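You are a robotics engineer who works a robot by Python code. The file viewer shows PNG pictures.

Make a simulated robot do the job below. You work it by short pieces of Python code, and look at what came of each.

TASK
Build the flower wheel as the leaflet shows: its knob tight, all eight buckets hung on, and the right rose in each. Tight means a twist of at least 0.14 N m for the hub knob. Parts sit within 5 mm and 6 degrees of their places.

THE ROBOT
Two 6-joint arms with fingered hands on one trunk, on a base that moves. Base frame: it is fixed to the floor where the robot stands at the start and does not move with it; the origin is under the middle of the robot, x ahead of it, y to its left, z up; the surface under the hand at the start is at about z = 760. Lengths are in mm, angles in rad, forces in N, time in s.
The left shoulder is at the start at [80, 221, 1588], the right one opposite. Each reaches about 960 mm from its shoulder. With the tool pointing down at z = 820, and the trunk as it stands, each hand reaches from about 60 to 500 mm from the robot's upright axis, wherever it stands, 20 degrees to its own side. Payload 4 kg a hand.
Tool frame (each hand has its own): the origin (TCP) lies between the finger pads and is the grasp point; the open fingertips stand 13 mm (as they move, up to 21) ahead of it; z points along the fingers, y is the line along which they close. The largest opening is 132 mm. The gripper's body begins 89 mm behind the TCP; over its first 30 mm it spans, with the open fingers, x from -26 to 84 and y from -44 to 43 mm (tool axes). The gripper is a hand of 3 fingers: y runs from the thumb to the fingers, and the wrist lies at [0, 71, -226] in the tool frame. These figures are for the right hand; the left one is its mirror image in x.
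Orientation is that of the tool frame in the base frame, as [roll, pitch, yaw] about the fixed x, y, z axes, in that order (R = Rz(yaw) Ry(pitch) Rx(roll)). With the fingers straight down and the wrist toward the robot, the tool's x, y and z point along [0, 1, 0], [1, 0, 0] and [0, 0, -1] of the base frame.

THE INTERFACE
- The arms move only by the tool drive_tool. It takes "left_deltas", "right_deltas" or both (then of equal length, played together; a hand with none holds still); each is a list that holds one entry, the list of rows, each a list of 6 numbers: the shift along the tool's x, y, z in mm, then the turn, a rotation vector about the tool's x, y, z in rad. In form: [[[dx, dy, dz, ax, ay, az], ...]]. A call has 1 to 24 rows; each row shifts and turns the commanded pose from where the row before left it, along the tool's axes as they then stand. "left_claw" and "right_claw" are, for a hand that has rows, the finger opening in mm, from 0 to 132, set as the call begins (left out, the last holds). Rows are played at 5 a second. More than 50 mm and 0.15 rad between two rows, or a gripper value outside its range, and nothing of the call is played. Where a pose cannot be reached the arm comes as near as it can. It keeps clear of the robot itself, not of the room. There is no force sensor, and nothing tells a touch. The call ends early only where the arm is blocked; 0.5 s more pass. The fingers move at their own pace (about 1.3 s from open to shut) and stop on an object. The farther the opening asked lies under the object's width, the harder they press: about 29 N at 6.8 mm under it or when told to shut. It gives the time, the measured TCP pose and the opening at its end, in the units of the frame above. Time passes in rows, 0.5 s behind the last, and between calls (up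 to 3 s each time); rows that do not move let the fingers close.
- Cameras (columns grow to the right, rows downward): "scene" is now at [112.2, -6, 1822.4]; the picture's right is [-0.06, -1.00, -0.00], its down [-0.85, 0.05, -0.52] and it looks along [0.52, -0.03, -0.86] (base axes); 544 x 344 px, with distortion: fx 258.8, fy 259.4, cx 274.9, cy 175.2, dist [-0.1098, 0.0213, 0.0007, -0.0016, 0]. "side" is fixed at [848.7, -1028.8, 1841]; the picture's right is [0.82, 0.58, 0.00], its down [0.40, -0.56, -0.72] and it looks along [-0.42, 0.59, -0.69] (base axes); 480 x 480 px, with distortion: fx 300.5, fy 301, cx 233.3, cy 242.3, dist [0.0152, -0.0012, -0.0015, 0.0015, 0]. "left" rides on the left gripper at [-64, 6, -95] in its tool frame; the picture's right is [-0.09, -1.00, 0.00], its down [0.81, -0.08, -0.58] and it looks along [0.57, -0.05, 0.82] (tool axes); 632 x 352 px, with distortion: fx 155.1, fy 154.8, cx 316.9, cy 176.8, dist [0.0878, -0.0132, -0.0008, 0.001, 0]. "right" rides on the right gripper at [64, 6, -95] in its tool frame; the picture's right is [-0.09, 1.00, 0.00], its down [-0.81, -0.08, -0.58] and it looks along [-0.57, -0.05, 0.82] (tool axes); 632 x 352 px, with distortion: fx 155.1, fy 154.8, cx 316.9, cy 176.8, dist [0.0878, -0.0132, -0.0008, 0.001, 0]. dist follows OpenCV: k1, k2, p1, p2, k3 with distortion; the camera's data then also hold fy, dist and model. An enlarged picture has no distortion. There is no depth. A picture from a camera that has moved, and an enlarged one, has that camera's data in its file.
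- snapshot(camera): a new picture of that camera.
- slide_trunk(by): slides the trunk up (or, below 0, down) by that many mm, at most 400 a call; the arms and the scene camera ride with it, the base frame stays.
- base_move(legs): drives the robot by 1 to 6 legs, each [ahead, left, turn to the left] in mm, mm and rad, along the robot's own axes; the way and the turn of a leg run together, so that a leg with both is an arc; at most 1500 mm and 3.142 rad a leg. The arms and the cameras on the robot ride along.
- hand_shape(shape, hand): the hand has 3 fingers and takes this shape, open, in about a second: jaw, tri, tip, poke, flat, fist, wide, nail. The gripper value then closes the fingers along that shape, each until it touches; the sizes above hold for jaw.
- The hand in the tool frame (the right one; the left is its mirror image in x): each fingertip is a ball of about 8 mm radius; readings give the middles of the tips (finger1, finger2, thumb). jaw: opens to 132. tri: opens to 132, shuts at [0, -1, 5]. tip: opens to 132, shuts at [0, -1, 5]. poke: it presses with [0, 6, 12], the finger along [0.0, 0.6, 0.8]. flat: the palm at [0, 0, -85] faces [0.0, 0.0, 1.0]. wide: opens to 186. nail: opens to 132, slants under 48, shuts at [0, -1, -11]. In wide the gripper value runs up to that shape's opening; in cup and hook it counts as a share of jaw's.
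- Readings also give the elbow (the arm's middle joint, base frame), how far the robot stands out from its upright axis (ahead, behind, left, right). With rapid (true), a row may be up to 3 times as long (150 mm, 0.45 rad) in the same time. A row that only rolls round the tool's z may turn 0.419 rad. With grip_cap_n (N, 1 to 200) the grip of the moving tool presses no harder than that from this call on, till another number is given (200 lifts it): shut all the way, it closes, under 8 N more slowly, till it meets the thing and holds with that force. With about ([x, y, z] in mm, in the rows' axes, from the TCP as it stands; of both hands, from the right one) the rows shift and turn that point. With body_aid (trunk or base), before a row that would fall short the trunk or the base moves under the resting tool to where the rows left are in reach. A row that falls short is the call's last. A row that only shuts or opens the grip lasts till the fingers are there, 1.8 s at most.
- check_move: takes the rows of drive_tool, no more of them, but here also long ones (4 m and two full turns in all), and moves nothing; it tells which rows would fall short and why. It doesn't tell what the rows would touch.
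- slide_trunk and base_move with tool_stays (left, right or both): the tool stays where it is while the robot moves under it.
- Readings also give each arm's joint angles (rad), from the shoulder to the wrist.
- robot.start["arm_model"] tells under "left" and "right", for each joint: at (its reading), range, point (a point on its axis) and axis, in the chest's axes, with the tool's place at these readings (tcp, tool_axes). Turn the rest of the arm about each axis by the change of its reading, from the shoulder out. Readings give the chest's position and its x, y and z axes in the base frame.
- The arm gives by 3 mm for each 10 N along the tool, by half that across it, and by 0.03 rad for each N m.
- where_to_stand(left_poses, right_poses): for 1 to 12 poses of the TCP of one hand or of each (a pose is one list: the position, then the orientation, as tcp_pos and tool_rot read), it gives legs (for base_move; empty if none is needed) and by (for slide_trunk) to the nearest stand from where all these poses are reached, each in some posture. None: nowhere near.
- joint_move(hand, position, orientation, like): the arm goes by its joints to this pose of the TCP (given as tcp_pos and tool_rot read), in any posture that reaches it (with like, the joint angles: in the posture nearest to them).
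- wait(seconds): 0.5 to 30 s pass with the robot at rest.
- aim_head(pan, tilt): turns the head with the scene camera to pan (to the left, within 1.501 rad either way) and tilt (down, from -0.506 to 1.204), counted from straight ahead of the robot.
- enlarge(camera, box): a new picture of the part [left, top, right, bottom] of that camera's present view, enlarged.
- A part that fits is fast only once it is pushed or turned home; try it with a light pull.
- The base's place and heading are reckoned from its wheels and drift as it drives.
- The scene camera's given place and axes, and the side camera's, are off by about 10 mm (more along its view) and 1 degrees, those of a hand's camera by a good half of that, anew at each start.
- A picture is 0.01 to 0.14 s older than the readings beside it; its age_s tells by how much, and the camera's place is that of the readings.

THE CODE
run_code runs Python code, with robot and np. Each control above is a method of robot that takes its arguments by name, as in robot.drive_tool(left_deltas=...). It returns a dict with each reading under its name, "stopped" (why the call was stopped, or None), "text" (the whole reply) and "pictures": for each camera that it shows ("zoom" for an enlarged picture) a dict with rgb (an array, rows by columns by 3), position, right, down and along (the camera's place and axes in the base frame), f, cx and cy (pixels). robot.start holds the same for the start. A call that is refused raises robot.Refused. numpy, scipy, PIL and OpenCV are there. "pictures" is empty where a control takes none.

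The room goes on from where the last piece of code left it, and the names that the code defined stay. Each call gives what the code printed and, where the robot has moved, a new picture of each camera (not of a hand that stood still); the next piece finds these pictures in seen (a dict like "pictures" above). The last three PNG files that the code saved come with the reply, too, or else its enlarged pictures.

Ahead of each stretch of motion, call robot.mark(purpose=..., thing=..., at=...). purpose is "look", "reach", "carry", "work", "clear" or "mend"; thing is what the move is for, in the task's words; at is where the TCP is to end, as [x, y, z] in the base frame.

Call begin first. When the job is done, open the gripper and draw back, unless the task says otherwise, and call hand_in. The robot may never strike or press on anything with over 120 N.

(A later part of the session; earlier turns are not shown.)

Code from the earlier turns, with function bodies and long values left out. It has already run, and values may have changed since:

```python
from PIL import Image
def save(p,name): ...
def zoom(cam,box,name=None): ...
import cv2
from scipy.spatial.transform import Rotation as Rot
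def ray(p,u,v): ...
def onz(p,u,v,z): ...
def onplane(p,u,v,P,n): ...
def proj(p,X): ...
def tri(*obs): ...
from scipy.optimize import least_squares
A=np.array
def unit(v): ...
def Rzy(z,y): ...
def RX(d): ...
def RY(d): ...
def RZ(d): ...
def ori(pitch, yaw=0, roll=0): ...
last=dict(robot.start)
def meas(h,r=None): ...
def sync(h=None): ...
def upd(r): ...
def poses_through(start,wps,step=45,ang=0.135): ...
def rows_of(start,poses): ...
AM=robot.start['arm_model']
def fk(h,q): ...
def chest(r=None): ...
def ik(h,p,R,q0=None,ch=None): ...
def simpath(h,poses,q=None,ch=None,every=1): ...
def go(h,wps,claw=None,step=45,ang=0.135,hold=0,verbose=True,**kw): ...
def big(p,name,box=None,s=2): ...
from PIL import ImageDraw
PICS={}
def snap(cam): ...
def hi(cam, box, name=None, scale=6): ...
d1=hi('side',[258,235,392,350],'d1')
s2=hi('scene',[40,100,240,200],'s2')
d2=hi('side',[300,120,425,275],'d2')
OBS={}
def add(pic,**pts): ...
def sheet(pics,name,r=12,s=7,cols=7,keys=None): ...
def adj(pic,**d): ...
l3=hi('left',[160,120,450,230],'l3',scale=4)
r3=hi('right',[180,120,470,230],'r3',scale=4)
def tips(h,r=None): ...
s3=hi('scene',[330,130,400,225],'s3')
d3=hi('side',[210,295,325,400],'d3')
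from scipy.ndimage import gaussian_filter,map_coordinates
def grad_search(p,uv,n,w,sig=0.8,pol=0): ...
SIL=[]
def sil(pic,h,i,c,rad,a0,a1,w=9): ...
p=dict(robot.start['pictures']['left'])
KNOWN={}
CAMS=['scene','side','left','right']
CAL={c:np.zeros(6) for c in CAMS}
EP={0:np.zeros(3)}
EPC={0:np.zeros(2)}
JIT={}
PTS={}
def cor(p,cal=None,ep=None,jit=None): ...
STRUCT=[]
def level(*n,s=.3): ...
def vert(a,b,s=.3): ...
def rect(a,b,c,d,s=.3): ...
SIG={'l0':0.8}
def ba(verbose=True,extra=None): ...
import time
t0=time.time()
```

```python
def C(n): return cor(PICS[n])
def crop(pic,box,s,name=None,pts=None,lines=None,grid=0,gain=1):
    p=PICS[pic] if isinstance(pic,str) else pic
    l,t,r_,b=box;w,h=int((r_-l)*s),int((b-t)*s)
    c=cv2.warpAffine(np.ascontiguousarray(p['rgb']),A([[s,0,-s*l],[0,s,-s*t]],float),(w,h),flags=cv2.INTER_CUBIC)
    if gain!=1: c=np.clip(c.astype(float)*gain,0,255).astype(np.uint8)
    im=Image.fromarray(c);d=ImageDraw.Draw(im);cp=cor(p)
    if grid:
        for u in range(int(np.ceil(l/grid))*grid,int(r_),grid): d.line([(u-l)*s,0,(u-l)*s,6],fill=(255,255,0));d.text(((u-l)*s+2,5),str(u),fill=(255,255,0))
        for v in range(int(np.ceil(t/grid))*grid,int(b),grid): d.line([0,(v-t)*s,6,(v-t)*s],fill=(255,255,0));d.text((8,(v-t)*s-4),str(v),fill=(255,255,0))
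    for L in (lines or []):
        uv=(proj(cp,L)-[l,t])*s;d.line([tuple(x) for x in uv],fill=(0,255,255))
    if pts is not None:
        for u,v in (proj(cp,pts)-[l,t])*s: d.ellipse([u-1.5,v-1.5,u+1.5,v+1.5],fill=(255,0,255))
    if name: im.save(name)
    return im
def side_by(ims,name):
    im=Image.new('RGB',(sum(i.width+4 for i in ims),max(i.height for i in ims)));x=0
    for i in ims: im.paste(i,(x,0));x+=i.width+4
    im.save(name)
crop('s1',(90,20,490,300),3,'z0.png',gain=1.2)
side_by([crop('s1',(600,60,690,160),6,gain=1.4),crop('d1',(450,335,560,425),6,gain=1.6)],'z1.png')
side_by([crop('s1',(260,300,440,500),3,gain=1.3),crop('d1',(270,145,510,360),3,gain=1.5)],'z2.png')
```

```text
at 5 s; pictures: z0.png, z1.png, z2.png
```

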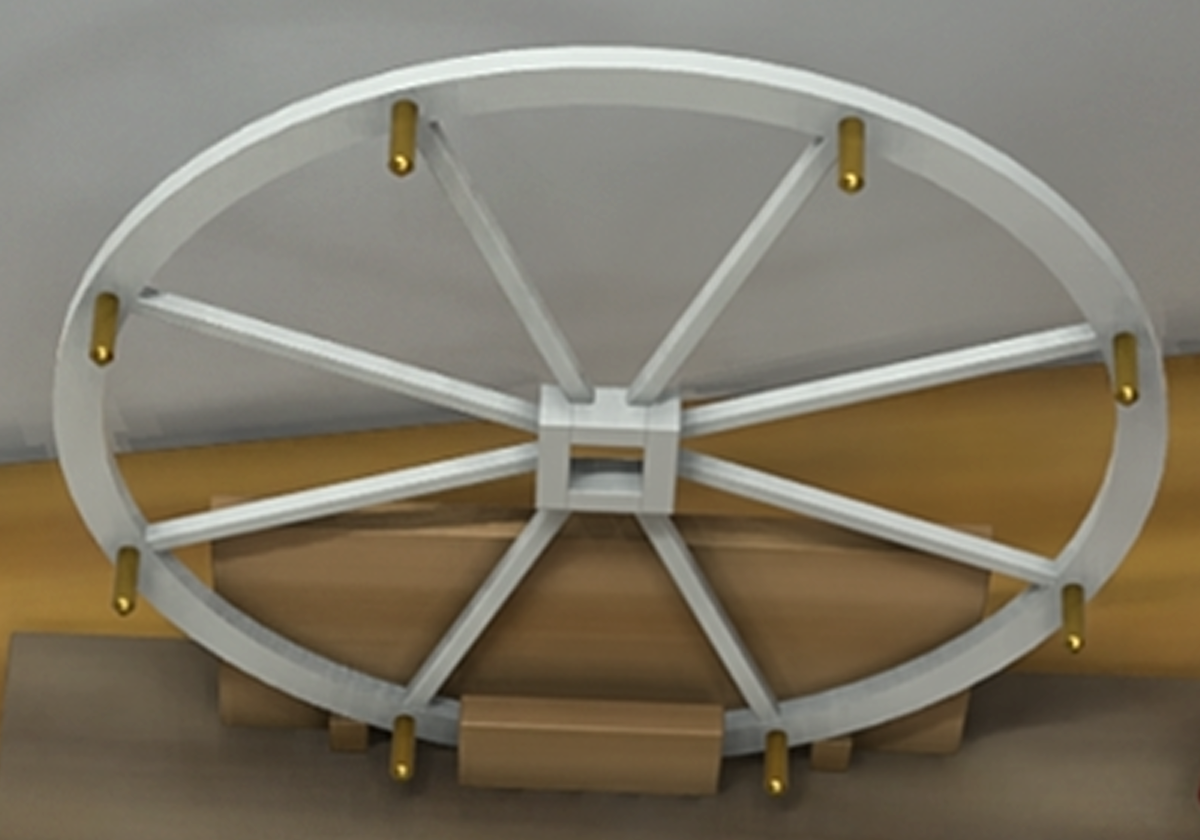

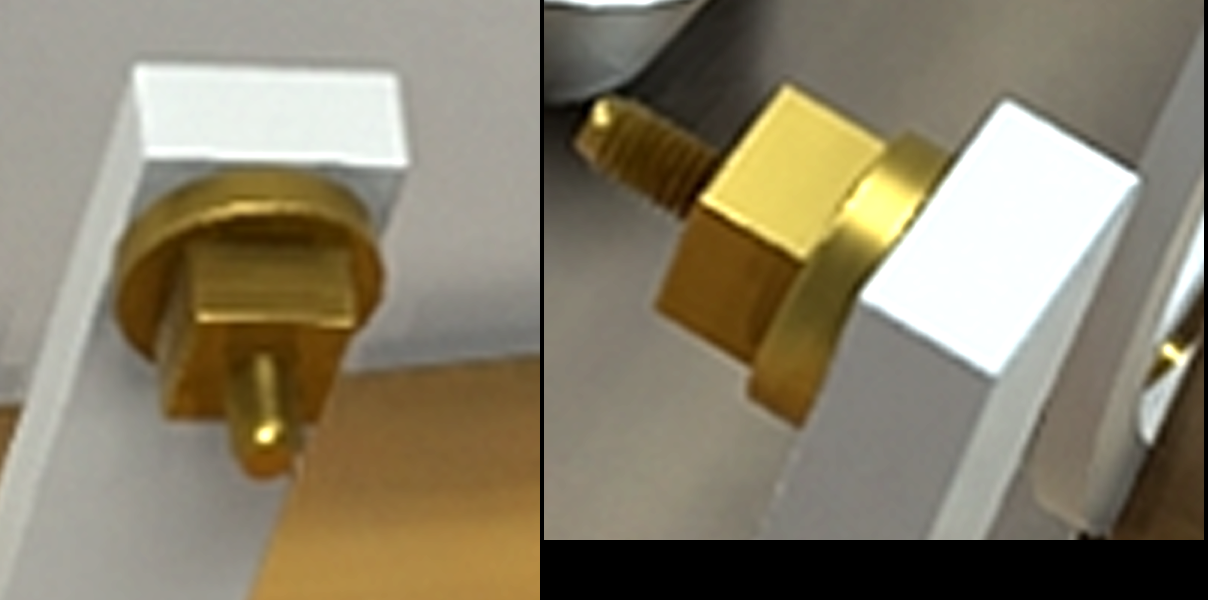

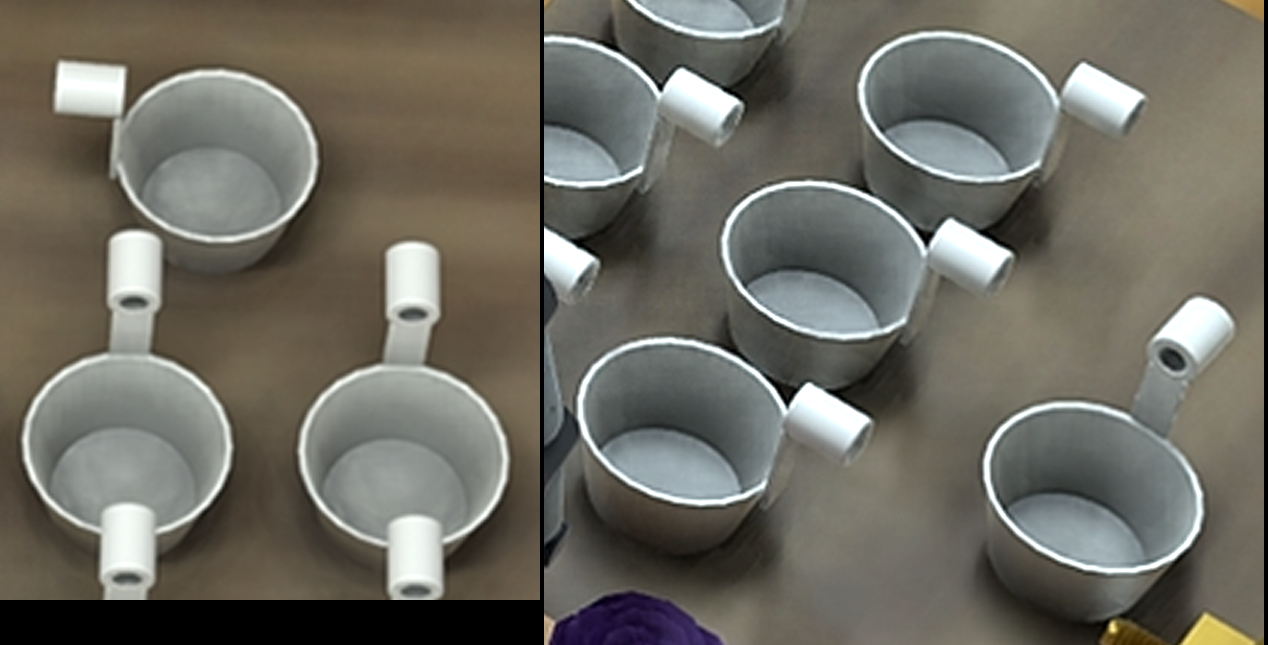

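```python
def uvc(pt,box,s,dx=0): return ((pt[0]-dx)/s+box[0],pt[1]/s+box[1])
# wheel frame: x away from robot (axle direction), y left, z up; origin centre of the rim's front face
ANG=[112.5,67.5,22.5,-22.5,-67.5,-112.5,-157.5,157.5] # as seen from the front, from the right, anticlockwise
def pegpos(a,R,x=0): return A([x,-R*np.cos(np.radians(a)),R*np.sin(np.radians(a))])
def Rypr(y,p,r): return RZ(y)@RY(p)@RX(r)
tp=[(401,163),(851,180),(1126,391),(1074,641),(776,784),(402,768),(124,602),(102,352)]
bs=[(404,108),(851,125),(1125,341),(1072,592),(776,738),(403,722),(127,554),(106,300)]
hub=[(538,427),(679,431),(673,514),(535,510)];hubi=[(571,445),(644,447),(642,495),(567,493)];hubb=[(541,386),(681,390)]
B=(90,20);cs,cd=C('s1'),C('d1')
def f(x):
    c,R=x[:3],Rypr(*x[3:6]);Rp,L,ho,hin,hf,hb=x[6:];o=[]
    W=lambda v:c+R@A(v)
    for a,t,b in zip(ANG,tp,bs):
        o+=list(proj(cs,W(pegpos(a,Rp,-L)))[0]-uvc(t,B,3))+list(proj(cs,W(pegpos(a,Rp,0)))[0]-uvc(b,B,3))
    for (sy,sz),h,hi_ in zip([(1,1),(-1,1),(-1,-1),(1,-1)],hub,hubi):
        o+=list(proj(cs,W([hf,sy*ho,sz*ho]))[0]-uvc(h,B,3))+list(proj(cs,W([hf,sy*hin,sz*hin]))[0]-uvc(hi_,B,3))
    for sy,h in zip([1,-1],hubb): o+=list(proj(cs,W([hb,sy*ho,ho]))[0]-uvc(h,B,3))
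    for a,t in zip([112.5,157.5,67.5,22.5],[(701,66),(711,85),(636,152),(554,293)]): o+=list(proj(cd,W(pegpos(a,Rp,-L)))[0]-t)
    return A(o)
s=least_squares(f,[830,-100,915,-5,0,0,125,18,17,9,-3,10]);print(s.x,np.abs(s.fun).max(),s.fun[-8:]);WH0=s.x.copy()
# axle
B1,B2=(600,60),(450,335)
o=np.mean([PTS[k] for k in('pFL','pFR')],0);Rp=RZ(-5.6)
for n,a,b in [('sqTL',(197,319),(786,86)),('sqTR',(354,324),(700,203)),('sqBR',(325,422),(655,305)),('tip',(267,447),(601,131))]:
    X,e=tri((cs,*uvc(a,B1,6)),(cd,*uvc(b,B2,6,544)));print(n,Rp.T@(X-o),e)
print('sq back TR',Rp.T@(onplane(cd,*uvc((806,258),B2,6,544),o+Rp@[0,-9.5,0],Rp[:,1])-o))
for uv in [(115,283),(384,283),(255,199)]: print('flange',Rp.T@(onplane(cs,*uvc(uv,B1,6),o+Rp@[-6,0,0],Rp[:,0])-o))
# bucket
B1,B2=(260,300),(270,145)
for n,a,b in [('rim c',(218,156),(1093,487)),('floor c',(213,200),(1076,548)),('sleeve front',(125,91),(1172,358)),('rim c2',(404,456),(682,422)),('rim c3',(127,444),(824,259))]:
    print(n,tri((cs,*uvc(a,B1,3)),(cd,*uvc(b,B2,3,544))))
print('hole',onz(cs,*uvc((412,313),B1,3),826),onz(cs,*uvc((133,301),B1,3),826))
```

```text
[816.57 -92.42 906.54  -5.7   -0.59   0.06 129.88  15.69  16.91   9.18  -5.94   6.14] 1.583371619436548 [ 1.58 -0.86  0.63 -0.4   0.49 -0.59  0.62  0.23]
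sqTL [-17.32   8.91  -6.99] [0.2, 0.2]
sqTR [-17.14  -8.66  -7.03] [0.1, 0.1]
sqBR [-17.57  -9.08 -23.16] [0.1, 0.1]
tip [-29.05  -0.04 -15.17] [0.7, 0.7]
sq back TR [-6.65 -9.5  -5.21]
flange [ -6.    15.63 -14.25]
flange [ -6.   -14.39 -12.58]
flange [-6.    3.25  0.68]
rim c (array([ 724.29, -120.35,  799.76]), [0.2, 0.2])
floor c (array([ 725.33, -120.4 ,  776.69]), [0.4, 0.4])
sleeve front (array([727.92, -95.85, 826.5 ]), [0.1, 0.1])
rim c2 (array([ 635.83, -158.59,  799.01]), [0.0, 0.0])
rim c3 (array([642.54, -90.87, 799.32]), [0.1, 0.1])
hole [ 660.83 -160.67  826.  ] [667.76 -93.08 826.  ]
at 5 s; pictures: none, as the robot has not moved
```

```python
d4=hi('side',[240,40,425,170],'d4')
c_,C_=chest();pts=[C_@x+c_ for x in fk('left',last['left_joint angles'])[2]];tcp=C_@fk('left',last['left_joint angles'])[0]+c_
print(A(pts),tcp,meas('left')[0],last['left_elbow'])
def circ(c,n,r,N=40):
    n=unit(n);a=unit(np.cross(n,[.3,.5,.81]));b=np.cross(n,a);t=np.linspace(0,2*np.pi,N+1)
    return A(c)+r*(np.cos(t)[:,None]*a+np.sin(t)[:,None]*b)
def balls(p,cs): 
    o=cor(p)['position'];return [circ(c,c-o,r) for c,r in cs]
pL,RL=meas('left')
cs_=[(pts[3],65),(pts[5],55),(pts[3]*.5+pts[5]*.5,40),(pts[3]*.25+pts[5]*.75,50),(pts[6],40),(pL+RL@[0,0,-125],42),(pL+RL@[-64,6,-105],18)]
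crop('d4',(0,0,d4['rgb'].shape[1],d4['rgb'].shape[0]),1.2,'z0.png',lines=[A([pts[1],pts[3],pts[4],pts[5],pts[6],pL])]+balls(d4,cs_),gain=1.6)
s4=hi('scene',[0,95,125,290],'s4',scale=4)
crop('s4',(0,0,s4['rgb'].shape[1],s4['rgb'].shape[0]),1.2,'z1.png',lines=[A([pts[3],pts[4],pts[5],pts[6],pL])]+balls(s4,cs_),gain=1.4)
s5=hi('scene',[110,235,450,344],'s5',scale=3);save(s5,'z2.png')
```

```text
[[  80.64  223.56 1692.72]
 [  80.71  223.44 1589.12]
 [ 146.59  275.79 1514.51]
 [ 320.12  413.51 1368.7 ]
 [ 405.17  481.16 1328.57]
 [ 587.12  625.96 1323.75]
 [ 597.93  619.51 1254.87]] [ 698.02  560.83 1125.36] [ 700.3  559.8 1121.3] [319.9, 412.7, 1369.0]
at 5 s; pictures: z0.png, z1.png, z2.png
```

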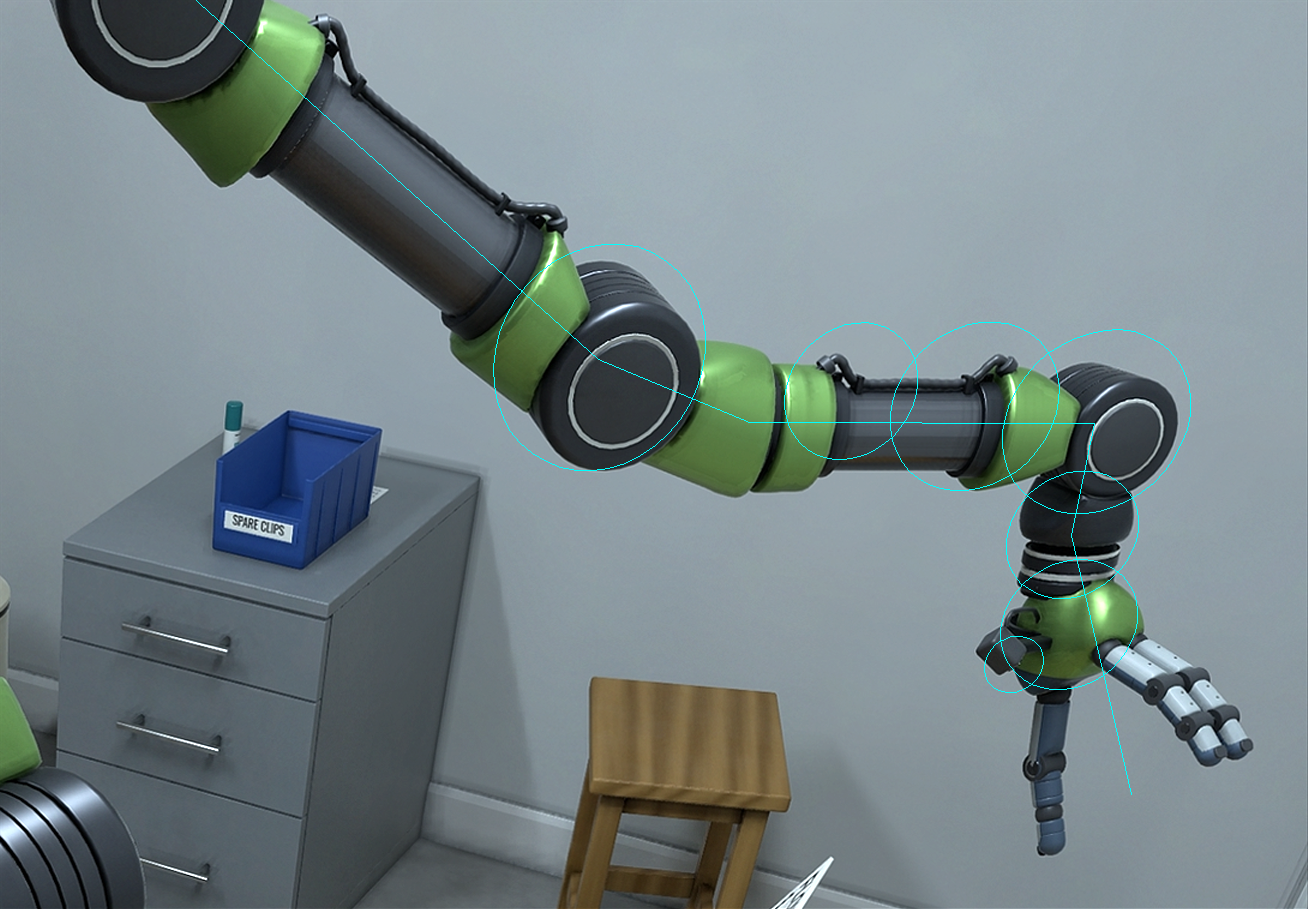

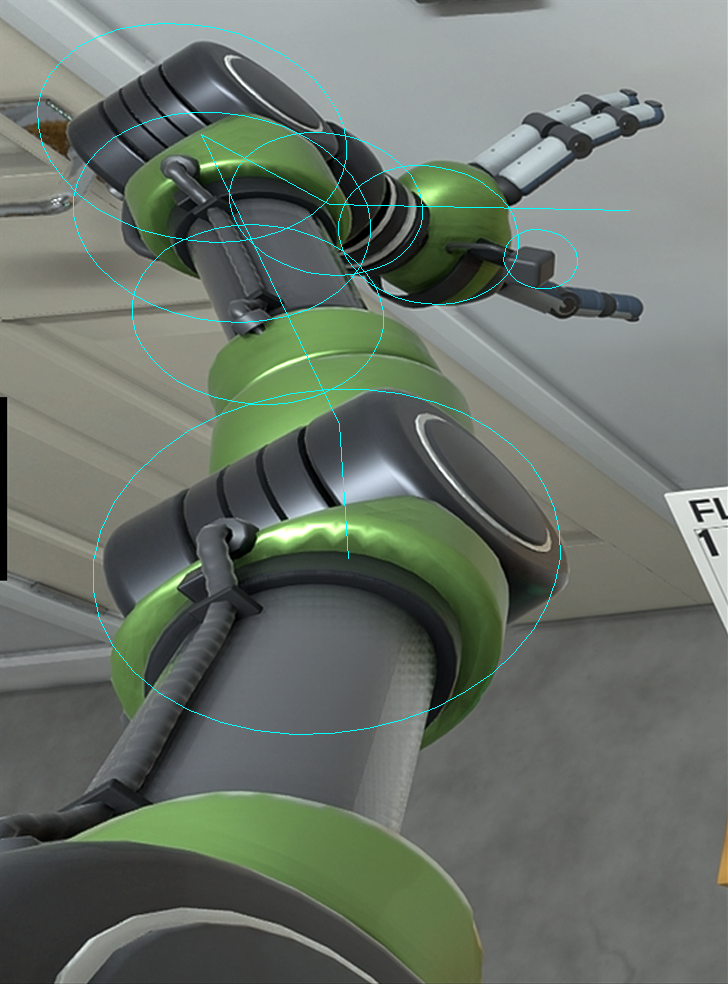

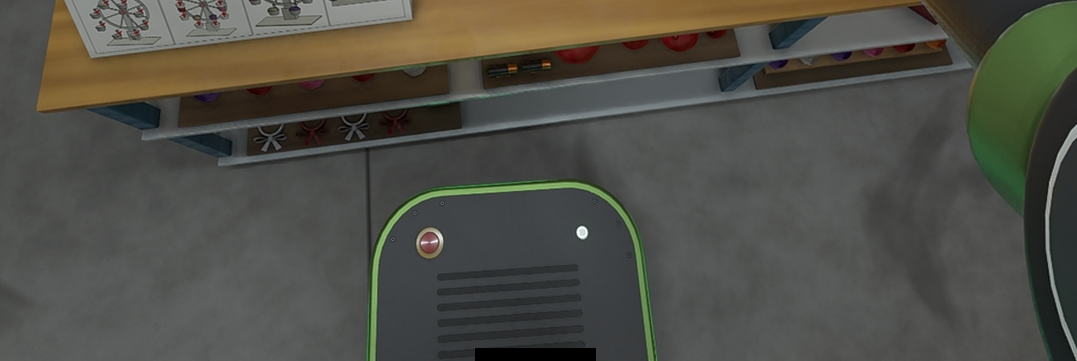

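```python
def edgefit(model,x0,sig0,ws=(5,3,2),verbose=True,gmin=6,sig=0.8):
    # model(x)-> list of (pic, Nx3 curve[, polarity]); residual along the picture normal
    x=A(x0,float);x0=x.copy();sig0=A(sig0,float)
    for w in ws:
        data=[]
        for m in model(x):
            p=PICS[m[0]] if isinstance(m[0],str) else m[0];c=cor(p);uv=proj(c,m[1]);t=np.gradient(uv,axis=0);t/=np.linalg.norm(t,axis=1)[:,None]+1e-12
            n=np.stack([t[:,1],-t[:,0]],1);q,g=grad_search(p,uv,n,w,sig,m[2] if len(m)>2 else 0)
            data.append((c,q,n,(g>gmin)*1.0))
        def f(x):
            return np.concatenate([((proj(c,m[1])-q)*n).sum(1)*ok/.5 for m,(c,q,n,ok) in zip(model(x),data)]+[(x-x0)/sig0])
        s=least_squares(f,x,loss='cauchy',f_scale=1.5,x_scale='jac');x=s.x
    e=s.fun[:-len(x)]*.5;ok=np.concatenate([d[3] for d in data])>0
    sd=np.sqrt(np.diag(np.linalg.pinv(s.jac.T@s.jac)))
    if verbose: print(x,'med',round(float(np.median(np.abs(e[ok]))),2),'inl',int((np.abs(e[ok])<1).sum()),'/',len(e),'sd',sd)
    return x
def hcirc(c,r,a0=0,a1=360,N=48):
    t=np.radians(np.linspace(a0,a1,N));return A(c)+r*np.stack([np.cos(t),np.sin(t),0*t],1)
cs,cd=C('s1'),C('d1')
bk=[(114,535),(205,538),(300,543),(395,547),(210,444),(302,448),(394,452),(333,352)]
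ho=[(114,485),(207,488),(302,492),(399,496),(212.5,397),(304.5,400.5),(397.3,404.3),(301.7,330.3)]
BK=[]
for i,(uv,h) in enumerate(zip(bk,ho)):
    c=onz(cs,*uv,799.4)
    x=edgefit(lambda x:[('s1',hcirc([x[0],x[1],799.4],x[2]),-1)],[c[0],c[1],26.8],[5,5,.5],ws=(3,2,2),verbose=False)
    x2=edgefit(lambda x:[('s1',hcirc([x[0],x[1],799.4],x[2]),1)],[c[0],c[1],26.8],[5,5,.5],ws=(3,2,2),verbose=False)
    H=onz(cs,*h,826.5);d=H[:2]-x[:2]
    print(i,x,x2,H,np.linalg.norm(d).round(1),np.degrees(np.arctan2(d[1],d[0])).round(1));BK.append((x[:2]+x2[:2])/2)
rs=[(502,552),(608,556),(500,481),(602,485),(497,414),(597,418),(494,350),(592,354)]
rd=[(168,282),(106,346),None,(173,389),(301,366),(242,435),(372,410),(316,482)]
for a,b in zip(rs,rd):
    print('rose',onz(cs,*a,810),tri((cs,*a),(cd,*b)) if b else None)
cr=C('r1')
for a,b in [((608,556),(125,236)),((602,485),(275,236)),((597,418),(428,239)),((592,354),(581,242))]: print('rose r',tri((cs,*a),(cr,*b)))
print('knob top',tri((cs,511.5,275.5),(cr,851,57)))
side_by([crop('s1',(480,245,640,395),3.5,gain=1.3),crop('d1',(270,370,500,560),2.8,gain=1.8)],'z0.png')
kz=hi('right',[440,0,520,55],'r4');big(kz,'z1.png',s=2.5)
```

```text
0 [576.72  48.97  27.29] [580.74  49.64  25.86] [605.72  46.85 826.5 ] 29.1 -4.2
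1 [571.19 -15.55  26.98] [574.88 -15.65  25.88] [599.85 -18.69 826.5 ] 28.8 -6.2
2 [563.56 -82.73  27.59] [568.03 -83.16  25.85] [593.13 -85.51 826.5 ] 29.7 -5.4
3 [ 557.31 -149.84   27.3 ] [ 561.23 -150.72   25.85] [ 586.34 -153.63  826.5 ] 29.3 -7.4
4 [649.36 -23.18  28.39] [649.51 -23.16  25.88] [673.81 -26.19 826.5 ] 24.6 -7.0
5 [644.   -93.36  26.43] [642.71 -90.71  25.87] [667.33 -93.15 826.5 ] 23.3 0.5
6 [ 636.06 -158.34   28.29] [ 635.89 -158.3    25.88] [ 660.58 -160.57  826.5 ] 24.6 -5.2
7 [ 724.4  -122.64   25.88] [ 724.63 -119.98   25.98] [728.02 -95.84 826.5 ] 27.0 82.3
rose [ 546.88 -223.74  810.  ] (array([ 548.68, -224.32,  806.59]), [0.3, 0.3])
rose [ 539.82 -297.84  810.  ] (array([ 541.08, -299.16,  806.25]), [0.4, 0.4])
rose [ 602.51 -230.33  810.  ] None
rose [ 595.38 -303.45  810.  ] (array([ 596.59, -304.56,  806.89]), [0.3, 0.3])
rose [ 657.76 -236.04  810.  ] (array([ 659.3 , -236.61,  807.35]), [0.1, 0.1])
rose [ 650.49 -309.52  810.  ] (array([ 651.88, -310.62,  806.9 ]), [0.3, 0.3])
rose [ 713.22 -241.67  810.  ] (array([ 714.43, -242.21,  807.88]), [0.1, 0.1])
rose [ 705.8  -315.44  810.  ] (array([ 707.5 , -316.08,  807.55]), [0.2, 0.2])
rose r (array([ 541.75, -300.58,  804.62]), [1.2, 1.2])
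rose r (array([ 596.58, -305.36,  806.63]), [1.0, 1.0])
rose r (array([ 652.46, -311.42,  805.56]), [0.7, 0.7])
rose r (array([ 709.55, -317.73,  803.17]), [0.4, 0.4])
knob top (array([ 798.09, -271.73,  784.36]), [0.3, 0.3])
at 5 s; pictures: z0.png, z1.png
```

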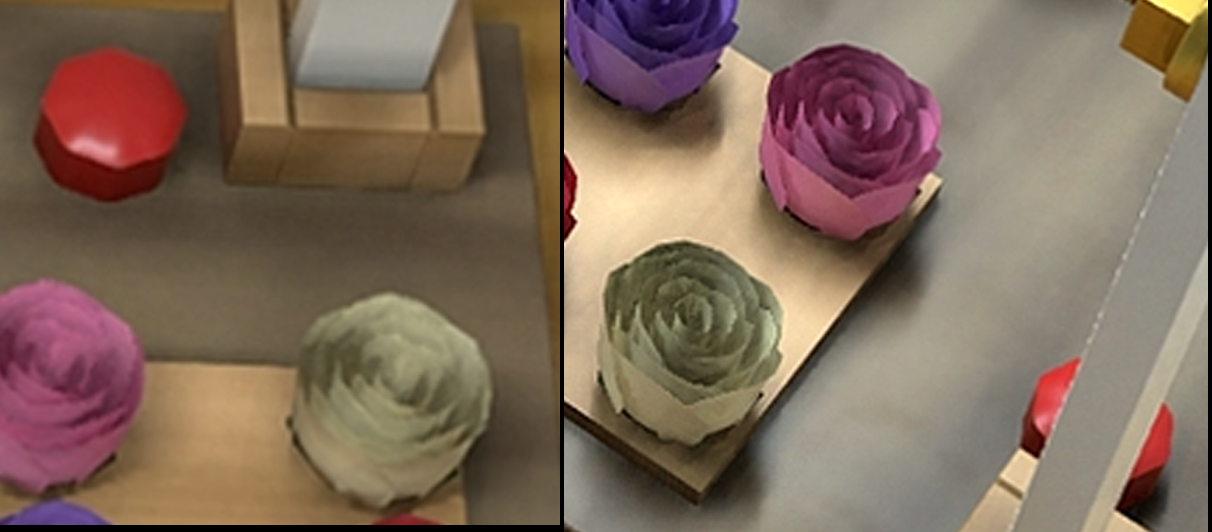

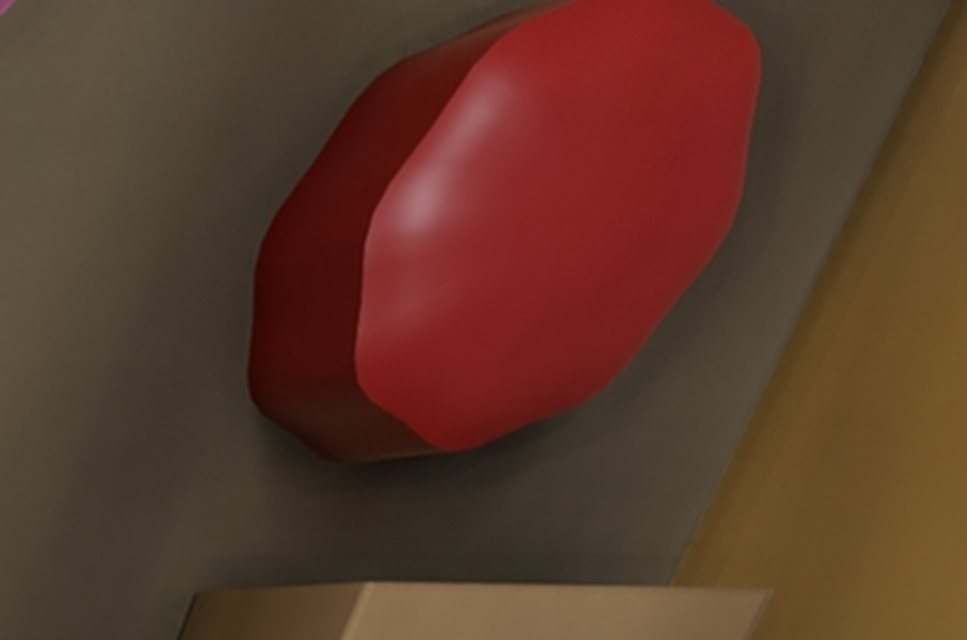

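```python
BK=A([(580.7,49.6),(574.9,-15.7),(568.0,-83.2),(561.2,-150.7),(649.5,-23.2),(642.7,-90.7),(635.9,-158.3),(724.6,-120.0)])
RS=A([(548.7,-224.3),(541.1,-299.3),(604,-230.6),(596.6,-304.8),(659.3,-236.6),(651.9,-310.7),(714.4,-242.3),(707.6,-316.3)])
RCOL=['cream','pink','red','purple','purple','red','pink','cream']
IDX=[0,1,3,4,5,6]
def rodr(k,a):
    K=A([[0,-k[2],k[1]],[k[2],0,-k[0]],[-k[1],k[0],0]]);return np.eye(3)+np.sin(a)*K+(1-np.cos(a))*K@K
MD={h:dict(P=A(AM[h]['point'])[IDX],ax=A([unit(AM[h]['axis'][i]) for i in IDX]),at=A(AM[h]['at'])[IDX],lo=A(AM[h]['range'])[IDX,0],hi=A(AM[h]['range'])[IDX,1],tcp=A(AM[h]['tcp']),T=A(AM[h]['tool_axes']).T) for h in AM}
def fk6(h,q):
    m=MD[h];R=np.eye(3);t=np.zeros(3);P=[];X=[]
    for i in range(6):
        P.append(R@m['P'][i]+t);X.append(R@m['ax'][i]);Ri=rodr(m['ax'][i],q[i]-m['at'][i]);t=t+R@(m['P'][i]-Ri@m['P'][i]);R=R@Ri
    return R@m['tcp']+t,R@m['T'],A(P),A(X)
def ik6(h,p,R,stand,q0):
    # stand: chest x,y,z,heading(deg)
    Z=RZ(stand[3]) if len(stand)>3 else np.eye(3);c=A(stand[:3],float)
    pl=Z.T@(A(p,float)-c)+[0,0,0];Rl=Z.T@R;m=MD[h];q=A(q0,float)
    for it in range(40):
        a,B,P,X=fk6(h,q);e=np.r_[pl-a,250*cv2.Rodrigues(Rl@B.T)[0].ravel()]
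        if np.linalg.norm(e)<.05: break
        J=np.vstack([np.cross(X,a-P).T,250*X.T]);dq=np.linalg.solve(J.T@J+50*np.eye(6),J.T@e)
        q=np.clip(q+dq*min(1,.4/np.abs(dq).max()),m['lo'],m['hi'])
    return q,np.linalg.norm(e),P@Z.T+c
def ikbest(h,p,R,stand):
    best=None
    for q4,q6 in((0,0),(.8,1.2),(-.8,-1.2),(.8,-1.2),(-.8,1.2)):
        q,e,P=ik6(h,p,R,stand,[0,.5,1.0,q4,-1.2,q6])
        if best is None or e<best[1]-.1: best=(q,e,P)
        if e<.1 and q[4]<0: return q,e,P
    return best
def chain(a,b,r0,r1,n): return [np.r_[A(a)+(A(b)-A(a))*t,r0+(r1-r0)*t] for t in np.linspace(0,1,n)]
def finger(x,yb,yt,sg,zt=5):
    b=A([yb,-88.]);t=A([yt,zt]);d=t+[sg*2,-19];L1,L2=55,33;v=d-b;D=min(np.linalg.norm(v),L1+L2-.1);u=unit(v)
    a=(L1**2-L2**2+D*D)/(2*D);m=b+u*a+sg*A([u[1],-u[0]])*np.sqrt(max(L1**2-a*a,0))
    f=lambda k:A([x,k[0],k[1]])
    return chain(f(t),f(d),8.3,10,4)+chain(f(d),f(m),10,12,5)[1:]+chain(f(m),f(b),12,11,6)[1:]
def handsph(h,gap):
    sx=1 if h=='right' else -1;y=gap/2+8.5
    S=finger(12,27,y,1)+finger(-12,27,y,1)+finger(0,-30,-y,-1)
    S+=[[0,0,-122,42],[0,-20,-105,28],[0,18,-105,28],[sx*68,6,-104,19],[sx*48,6,-110,12]]+chain([0,10,-150],[0,50,-200],36,38,4)
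    return A(S,float)
def armsph(h,P):
    return A(chain(P[1],P[2],55,55,6)+[np.r_[P[2],64]]+chain(P[2],P[3],52,50,3)+chain(P[3],P[3]*.75+P[4]*.25,48,46,3)+chain(P[3]*.7+P[4]*.3,P[3]*.35+P[4]*.65,35,35,5)+chain(P[3]*.3+P[4]*.7,P[4],44,50,4))
def sdbox(X,c,R,hs):
    d=np.abs((X-c)@R)-hs;return np.linalg.norm(np.maximum(d,0),axis=1)+np.minimum(d.max(1),0)
lT=(PTS['lTL']+PTS['lTR'])/2;ly=unit(PTS['lTL']-PTS['lTR']);lx=np.cross(ly,[0,0,1]);lB=lT-lx*150;lB[2]=765
lz=unit(lT-lB);RLf=np.stack([np.cross(ly,lz),ly,lz],1)
OB={'leaflet':lambda X:sdbox(X,(lT+lB)/2,RLf,A([3,211,np.linalg.norm(lT-lB)/2+1])),
    'leafstand':lambda X:sdbox(X,lT*[1,1,0]+[0,0,840]-lx*5,np.stack([lx,ly,[0,0,1]],1),A([35,140,80])),
    'table':lambda X:np.where(X[:,0]>340,X[:,2]-772,500),
    'wall':lambda X:(905+0.06*(625-X[:,1]))-X[:,0]}
def clear(S,obs=None):
    out={}
    for k,f in (obs or OB).items(): out[k]=float((f(S[:,:3])-S[:,3]).min())
    return out
def world(S,p,R): return np.c_[S[:,:3]@R.T+p,S[:,3]]
def evalpose(h,p,R,stand,gap=40):
    q,e,P=ikbest(h,p,R,stand);S=np.vstack([armsph(h,P),world(handsph(h,gap),A(p,float),R)])
    ext=np.linalg.norm(P[4]-P[1])
    return q,e,ext,clear(S)['leaflet']
SOCK=np.mean([PTS[k] for k in('sFL','sFR','sBL','sBR')],0);YAW=2.1;AX=A([804,341.1,993.7])
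def cupat(a): return AX+RZ(YAW)@(pegpos(a,130,-3-16-25))-[0,0,54.7]
for st in [(4,300,1380),(4,380,1380),(44,300,1380),(44,380,1400),(44,380,1340)]:
    print('stand',st)
    for pitch in (50,60):
        o=[]
        for i in (0,3,6,7):
            q,e,ext,cl=evalpose('right',[*BK[i],789],ori(pitch,-6-25+(90 if i==7 else 0),-90),st);o.append(f'B{i}:{ext:.0f}/{q[4]:.1f}'+('X' if e>1 else ''))
        for a in (-67.5,-112.5,-157.5,157.5,112.5,22.5):
            q,e,ext,cl=evalpose('right',cupat(a)+[0,0,17],ori(pitch,YAW-25,-90),st);o.append(f'{a}:{ext:.0f}/{q[4]:.1f}/c{cl:.0f}'+('X' if e>1 else ''))
        print('  ',pitch,' '.join(o))
```

```text
stand (4, 300, 1380)
   50 B0:598/-1.7 B3:583/-1.3 B6:638/-1.2 B7:721/-0.6 -67.5:718/-1.6/c4X -112.5:721/-1.7/c-2X -157.5:718/-1.8/c54X 157.5:708/-1.8/c100X 112.5:720/-1.8/c126X 22.5:667/-1.8/c75
   60 B0:600/-1.7 B3:590/-1.4 B6:647/-1.4 B7:709/-0.6 -67.5:721/-1.7/c27X -112.5:721/-1.8/c28X -157.5:720/-1.9/c82X 157.5:721/-1.9/c111X 112.5:718/-2.0/c144X 22.5:682/-1.9/c94
stand (4, 380, 1380)
   50 B0:590/-1.5 B3:602/-1.1 B6:655/-1.1 B7:717/-0.5X -67.5:720/-1.3/c-2X -112.5:718/-1.6/c5X -157.5:720/-1.8/c55X 157.5:718/-1.8/c100X 112.5:685/-2.0/c126 22.5:640/-1.8/c63
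   60 B0:594/-1.6 B3:610/-1.3 B6:666/-1.2 B7:718/-0.6X -67.5:721/-1.6/c33X -112.5:721/-1.7/c29X -157.5:719/-1.8/c85X 157.5:718/-1.9/c111X 112.5:700/-2.0/c144 22.5:657/-1.9/c78
stand (44, 300, 1380)
   50 B0:571/-1.7 B3:557/-1.3 B6:609/-1.3 B7:693/-0.7 -67.5:719/-1.5/c-4X -112.5:718/-1.7/c8X -157.5:721/-1.9/c56X 157.5:718/-1.9/c100X 112.5:698/-2.0/c126X 22.5:633/-1.9/c57
   60 B0:571/-1.8 B3:562/-1.4 B6:617/-1.4 B7:680/-0.7X -67.5:720/-1.7/c40X -112.5:721/-1.8/c31X -157.5:720/-1.9/c85X 157.5:718/-2.0/c111X 112.5:710/-2.0/c144X 22.5:647/-2.0/c68
stand (44, 380, 1400)
   50 B0:577/-1.5 B3:591/-1.1 B6:641/-1.1 B7:718/0.7X -67.5:711/-1.5/c-13 -112.5:720/-1.6/c13X -157.5:721/-1.8/c57X 157.5:713/-1.9/c100 112.5:656/-2.0/c111X 22.5:611/-1.8/c56
   60 B0:579/-1.6 B3:597/-1.2 B6:650/-1.2 B7:721/-0.5X -67.5:717/-1.5/c14 -112.5:721/-1.7/c39X -157.5:721/-1.8/c88X 157.5:721/-1.8/c111 112.5:669/-2.0/c127X 22.5:626/-1.9/c67
stand (44, 380, 1340)
   50 B0:533/-1.6 B3:548/-1.2 B6:601/-1.2 B7:708/-0.8 -67.5:680/-1.7/c-34 -112.5:719/-1.6/c-10 -157.5:721/-1.8/c56X 157.5:697/-2.0/c79 112.5:645/-2.0/c82X 22.5:592/-1.9/c31
   60 B0:537/-1.7 B3:557/-1.3 B6:613/-1.3 B7:693/-0.8 -67.5:688/-1.7/c-30 -112.5:721/-1.7/c21X -157.5:721/-1.7/c70X 157.5:707/-2.0/c101X 112.5:660/-2.0/c99X 22.5:610/-2.0/c36
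at 5 s; pictures: none, as the robot has not moved
```

```python
c5=C('s5')
print('table corner',onz(c5,38,111,763),'edge',onz(c5,930,2,763))
for z in(100,200,300,450): print(z,'shelf',onz(c5,220,165,z),onz(c5,143,138,z),onz(c5,970,68,z))
for z in(200,280): print('base',[onz(c5,*uv,z).round(0) for uv in[(500,182),(400,205),(368,300),(622,195),(655,330)]])
def row(h,st,pitch,dl,roll):
    o=[]
    for i in (0,3,4,6,7):
        d=dl if i<7 else -50
        q,e,ext,cl=evalpose(h,[*BK[i],789],ori(pitch,-6+d+(90 if i==7 else 0),roll),st);o.append(f'B{i}:{ext:.0f}/{q[4]:.1f}/c{cl:.0f}'+('X' if e>1 else ''))
    for a in (-67.5,-112.5,-157.5,157.5,112.5,-22.5):
        q,e,ext,cl=evalpose(h,cupat(a)+[0,0,17],ori(pitch,YAW+dl,roll),st);o.append(f'{a:.0f}:{ext:.0f}/{q[4]:.1f}/c{cl:.0f}'+('X' if e>1 else ''))
    print('  ',pitch,dl,' '.join(o))
for st in [(20,-60,1480,-45),(20,-120,1480,-45),(20,-60,1420,-45),(20,0,1500,-55)]:
    print('stand',st)
    for pitch in (55,65):
        for dl in (25,0,-35): row('left',st,pitch,dl,90)
```

```text
table corner [313.08 583.91 763.  ] edge [ 388.12 -596.46  763.  ]
100 shelf [319.41 567.81 100.  ] [379.14 730.91 100.  ] [  420.41 -1010.45   100.  ]
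200 shelf [306.95 534.33 200.  ] [363.18 687.89 200.  ] [ 402.04 -951.62  200.  ]
300 shelf [294.49 500.84 300.  ] [347.23 644.86 300.  ] [ 383.67 -892.78  300.  ]
450 shelf [275.8  450.62 450.  ] [323.3  580.33 450.  ] [ 356.12 -804.53  450.  ]
base [array([248.,   7., 200.]), array([220., 194., 200.]), array([ 74., 247., 200.]), array([ 213., -219.,  200.]), array([   1., -249.,  200.])]
base [array([241.,   7., 280.]), array([214., 184., 280.]), array([ 76., 234., 280.]), array([ 207., -208.,  280.]), array([   6., -237.,  280.])]
stand (20, -60, 1480, -45)
   55 25 B0:575/-1.5/c50 B3:635/-1.8/c222 B4:625/-1.6/c145 B6:669/-1.7/c230 B7:721/-1.5/c232X -68:654/-1.1/c-12 -112:678/-0.9/c-3 -158:659/-1.0/c33 158:605/-1.2/c78 112:544/-1.5/c95 -22:599/-1.4/c37
   55 0 B0:553/-1.0/c24 B3:598/-1.6/c214 B4:594/-1.2/c118 B6:630/-1.4/c211 B7:721/-1.5/c232X -68:636/-0.7/c-23 -112:667/-0.6/c-16 -158:653/-0.7/c35 158:599/-0.9/c84 112:531/-1.2/c104 -22:573/-1.0/c19
   55 -35 B0:548/-0.4/c-15 B3:564/-0.9/c176 B4:578/-0.5/c61 B6:595/-0.8/c180 B7:721/-1.5/c232X -68:652/-0.5/c-29 -112:695/-0.5/c-15X -158:690/-0.6/c39X 158:639/-0.9/c98 112:566/-1.1/c114 -22:580/-0.7/c17
   65 25 B0:571/-1.5/c51 B3:627/-1.9/c221 B4:623/-1.6/c145 B6:665/-1.8/c221 B7:721/-1.5/c226 -68:665/-1.2/c1 -112:691/-1.1/c15 -158:675/-1.1/c55 158:626/-1.3/c88 112:569/-1.6/c104 -22:611/-1.5/c36
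   65 0 B0:549/-1.2/c31 B3:596/-1.6/c217 B4:595/-1.3/c126 B6:631/-1.5/c207 B7:721/-1.5/c226 -68:645/-0.9/c-2 -112:676/-0.7/c10 -158:664/-0.8/c49 158:614/-1.1/c91 112:551/-1.4/c106 -22:585/-1.2/c38
   65 -35 B0:540/-0.6/c3 B3:563/-1.1/c182 B4:575/-0.7/c83 B6:598/-1.0/c185 B7:721/-1.5/c226 -68:649/-0.6/c-3 -112:689/-0.5/c12 -158:685/-0.7/c61 158:636/-1.0/c104 112:567/-1.2/c114 -22:581/-0.9/c39
stand (20, -120, 1480, -45)
   55 25 B0:567/-1.3/c50 B3:608/-1.8/c222 B4:611/-1.5/c145 B6:643/-1.7/c248 B7:703/-1.6/c236 -68:668/-1.0/c-7 -112:700/-0.8/c8 -158:687/-0.9/c47 158:636/-1.1/c88 112:572/-1.4/c101 -22:607/-1.3/c47
   55 0 B0:550/-0.8/c24 B3:576/-1.4/c214 B4:584/-1.0/c118 B6:608/-1.3/c236 B7:703/-1.6/c236 -68:655/-0.6/c-20 -112:694/-0.4/c-6 -158:686/-0.6/c43 158:635/-0.9/c90 112:564/-1.1/c110 -22:586/-0.9/c21
   55 -35 B0:555/-0.4/c-15 B3:550/-0.7/c176 B4:577/-0.4/c61 B6:581/-0.7/c191 B7:703/-1.6/c236 -68:678/-0.5/c-23 -112:717/-0.4/c-2X -158:713/-0.5/c50X 158:681/-0.8/c109X 112:605/-1.1/c124 -22:602/-0.7/c19
   65 25 B0:564/-1.4/c51 B3:601/-1.8/c221 B4:610/-1.5/c145 B6:640/-1.7/c240 B7:701/-1.7/c224 -68:680/-1.1/c8 -112:713/-0.9/c38 -158:705/-1.0/c78 158:658/-1.2/c104 112:596/-1.5/c115 -22:621/-1.4/c48
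   65 0 B0:547/-1.0/c31 B3:572/-1.5/c217 B4:585/-1.2/c126 B6:609/-1.4/c232 B7:701/-1.7/c224 -68:663/-0.8/c4 -112:702/-0.6/c23 -158:696/-0.7/c68 158:649/-1.0/c105 112:582/-1.3/c115 -22:598/-1.1/c42
   65 -35 B0:545/-0.5/c3 B3:546/-0.9/c182 B4:573/-0.6/c83 B6:581/-0.9/c206 B7:701/-1.7/c224 -68:673/-0.6/c4 -112:720/-0.3/c30X -158:721/-0.4/c82X 158:676/-0.9/c122 112:605/-1.2/c127 -22:601/-0.8/c41
stand (20, -60, 1420, -45)
   55 25 B0:523/-1.6/c50 B3:588/-2.0/c216 B4:577/-1.7/c145 B6:625/-1.9/c210 B7:685/-1.8/c193 -68:614/-1.3/c-29 -112:639/-1.1/c-32 -158:625/-1.1/c2 158:579/-1.3/c44 112:523/-1.6/c60 -22:562/-1.5/c19
   55 0 B0:498/-1.1/c24 B3:549/-1.7/c208 B4:543/-1.3/c118 B6:583/-1.6/c194 B7:685/-1.8/c193 -68:594/-0.9/c-33 -112:627/-0.7/c-35 -158:619/-0.8/c14 158:572/-1.1/c56 112:509/-1.4/c70 -22:534/-1.2/c7
   55 -35 B0:493/-0.5/c-15 B3:511/-1.0/c176 B4:526/-0.7/c61 B6:545/-1.0/c172 B7:685/-1.8/c193 -68:611/-0.7/c-34 -112:657/-0.7/c-32 -158:658/-0.8/c25 158:615/-1.1/c70 112:545/-1.3/c81 -22:541/-0.9/c5
   65 25 B0:521/-1.7/c51 B3:581/-2.0/c209X B4:578/-1.8/c145 B6:622/-1.9/c203 B7:683/-1.9/c183 -68:627/-1.4/c-31 -112:654/-1.2/c-23 -158:644/-1.2/c17 158:603/-1.5/c52 112:550/-1.7/c73 -22:577/-1.6/c10
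   65 0 B0:497/-1.3/c31 B3:548/-1.7/c204 B4:547/-1.4/c126 B6:586/-1.6/c191 B7:683/-1.9/c183 -68:606/-1.1/c-24 -112:638/-0.9/c-19 -158:632/-1.0/c17 158:590/-1.2/c55 112:532/-1.5/c73 -22:549/-1.3/c14
   65 -35 B0:486/-0.7/c3 B3:512/-1.2/c182 B4:526/-0.9/c82 B6:550/-1.1/c174 B7:683/-1.9/c183 -68:610/-0.8/c-23 -112:653/-0.7/c-15 -158:654/-0.9/c28 158:613/-1.1/c69 112:549/-1.4/c82 -22:545/-1.0/c18
stand (20, 0, 1500, -55)
   55 25 B0:591/-1.5/c50 B3:656/-1.8/c222 B4:640/-1.6/c145 B6:688/-1.7/c227 B7:720/-1.7/c237X -68:655/-1.1/c-7 -112:675/-0.9/c1 -158:651/-1.0/c37 158:594/-1.2/c82 112:532/-1.5/c101 -22:599/-1.4/c39
   55 0 B0:568/-1.1/c24 B3:620/-1.6/c214 B4:609/-1.2/c118 B6:649/-1.4/c204 B7:720/-1.7/c237X -68:636/-0.7/c-21 -112:664/-0.6/c-13 -158:645/-0.7/c36 158:587/-0.9/c88 112:518/-1.2/c111 -22:573/-1.0/c22
   55 -35 B0:560/-0.3/c-15 B3:584/-1.0/c176 B4:590/-0.5/c61 B6:613/-0.9/c174 B7:720/-1.7/c237X -68:649/-0.5/c-27 -112:690/-0.4/c-14X -158:681/-0.6/c39X 158:626/-0.9/c99 112:550/-1.1/c118 -22:577/-0.7/c20
   65 25 B0:585/-1.6/c51 B3:647/-1.8/c219 B4:637/-1.6/c145 B6:683/-1.7/c216 B7:718/-1.6/c234X -68:664/-1.2/c8 -112:686/-1.1/c19 -158:666/-1.1/c56 158:614/-1.3/c91 112:555/-1.6/c108 -22:610/-1.5/c40
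   65 0 B0:563/-1.2/c31 B3:616/-1.6/c213 B4:609/-1.3/c126 B6:649/-1.5/c200 B7:718/-1.6/c234X -68:643/-0.9/c2 -112:671/-0.7/c13 -158:655/-0.8/c51 158:601/-1.1/c94 112:536/-1.3/c110 -22:583/-1.2/c43
   65 -35 B0:552/-0.6/c3 B3:583/-1.1/c182 B4:588/-0.7/c81 B6:615/-1.0/c177 B7:718/-1.6/c234X -68:646/-0.6/c0 -112:683/-0.5/c13 -158:674/-0.7/c62 158:622/-1.0/c105 112:551/-1.2/c118 -22:578/-0.8/c43
at 5 s; pictures: none, as the robot has not moved
```

```python
def quick(h,p,R,st):
    # wrist distance and leaflet clearance from plain two-link geometry
    Z=RZ(st[3]);sh=A(st[:3],float)+Z@A([74.5,221 if h=='left' else -221,0]);w=A(p)+R@A([0,71,-226.])
    v=w-sh;D=np.linalg.norm(v);L1,L2=376.9,344.2
    if D>=L1+L2: return D,-99
    u=v/D;dn=unit(A([0,0,-1.])+u*u[2]);a=(L1*L1-L2*L2+D*D)/(2*D);el=sh+u*a+dn*np.sqrt(L1*L1-a*a)
    f=unit(w-el);fd=unit(A([0,0,-1.])+f*f[2]);k=el+f*112+fd*31
    S=np.vstack([armsph(h,A([sh,sh,el,k,w])),world(HS[h],A(p,float),R)])
    return D,float((OB['leaflet'](S[:,:3])-S[:,3]).min())
HS={h:handsph(h,50)[-9:] for h in('left','right')}
def bestplace(h,P,st,roll,pitches,dls):
    b=(-999,)
    for pi in pitches:
        for dl in dls:
            D,cl=quick(h,P,ori(pi,YAW+dl,roll),st);sc=min(cl,(716-D)*2.5)
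            if sc>b[0]: b=(round(sc),pi,dl,round(D),round(cl))
    return b
for hd,X in[(0,75),(-15,55),(-30,35)]:
  for Y in(-160,-100,-40,20):
    res=[]
    for z in range(1380,1590,20):
        st=(X,Y,z,hd)
        pl=[bestplace('left',cupat(a)+[0,0,20],st,90,(65,72,78),(25,)) for a in(-67.5,-112.5,-157.5)]
        pk=[round(quick('left',[*BK[i],792],ori(72,19,90),st)[0]) for i in(3,6)]+[round(quick('left',[*RS[i],798],ori(60,-35,90),st)[0]) for i in(1,5,6,7)]
        res.append((min(p[0] for p in pl),z,pl,pk))
    print(hd,X,Y,max(res,key=lambda r:r[0]))
```

```text
0 75 -160 (9, 1420, [(12, 72, 25, 701, 12), (9, 65, 25, 707, 9), (49, 65, 25, 696, 49)], [631, 680, 611, 672, 675, 707])
0 75 -100 (19, 1420, [(22, 78, 25, 707, 26), (19, 72, 25, 707, 19), (52, 72, 25, 692, 52)], [661, 710, 648, 706, 704, 740])
0 75 -40 (15, 1420, [(20, 78, 25, 703, 20), (15, 78, 25, 710, 30), (53, 78, 25, 691, 53)], [696, 743, 688, 744, 736, 776])
0 75 20 (19, 1420, [(20, 78, 25, 703, 20), (19, 78, 25, 702, 19), (41, 78, 25, 677, 41)], [734, 779, 730, 784, 771, 816])
-15 55 -160 (12, 1420, [(12, 78, 25, 694, 12), (19, 72, 25, 706, 19), (40, 72, 25, 700, 60)], [598, 646, 582, 639, 642, 672])
-15 55 -100 (25, 1480, [(30, 72, 25, 701, 30), (25, 65, 25, 705, 25), (58, 65, 25, 686, 58)], [669, 713, 660, 712, 709, 743])
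-15 55 -40 (25, 1480, [(25, 72, 25, 695, 25), (27, 72, 25, 705, 35), (63, 72, 25, 681, 63)], [701, 744, 697, 747, 739, 777])
-15 55 20 (26, 1460, [(26, 78, 25, 695, 26), (29, 78, 25, 698, 29), (51, 78, 25, 671, 51)], [724, 766, 724, 773, 760, 803])
-30 35 -160 (19, 1460, [(25, 78, 25, 706, 39), (19, 65, 25, 708, 23), (38, 65, 25, 701, 66)], [596, 641, 582, 634, 639, 665])
-30 35 -100 (23, 1460, [(23, 78, 25, 691, 23), (27, 72, 25, 701, 27), (63, 72, 25, 689, 63)], [622, 666, 614, 664, 663, 695])
-30 35 -40 (27, 1480, [(31, 78, 25, 692, 31), (27, 72, 25, 695, 27), (62, 78, 25, 691, 75)], [667, 708, 664, 712, 705, 741])
-30 35 20 (32, 1500, [(42, 78, 25, 699, 44), (32, 72, 25, 694, 32), (75, 78, 25, 681, 75)], [714, 754, 716, 762, 750, 789])
at 5 s; pictures: none, as the robot has not moved
```

```python
X,e=tri((c5,582,232),(C('d3'),103,22));print(X,e)
zb=X[2]
print([onz(c5,*uv,zb).round(0) for uv in[(500,182),(440,186),(400,205),(378,240),(368,300),(580,180),(622,195),(645,240),(655,330)]])
d6=hi('side',[165,235,265,335],'d6');crop('d6',(0,0,595,595),1.5,'z0.png',gain=1.8,lines=[A([[290,-250,z],[290,250,z],[-290,250,z],[-290,-250,z],[290,-250,z]]) for z in(zb,)])
print(robot.where_to_stand(left_poses=[[760,391,840]+list(Rot.from_matrix(ori(72,27,90)).as_euler('xyz')),[636,-158,792]+list(Rot.from_matrix(ori(72,19,90)).as_euler('xyz'))])['text'])
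```

```text
[ 154.84 -132.85  262.43] [0.2, 0.2]
[array([242.,   7., 262.]), array([242., 115., 262.]), array([215., 186., 262.]), array([163., 223., 262.]), array([ 75., 237., 262.]), array([ 237., -138.,  262.]), array([ 209., -210.,  262.]), array([ 136., -242.,  262.]), array([   5., -240.,  262.])]
legs: [[0.0, -75.0, 0.0], [0.0, 0.0, -1.047]]
by: -200.0
at 5 s; pictures: scene, side, z0.png
```

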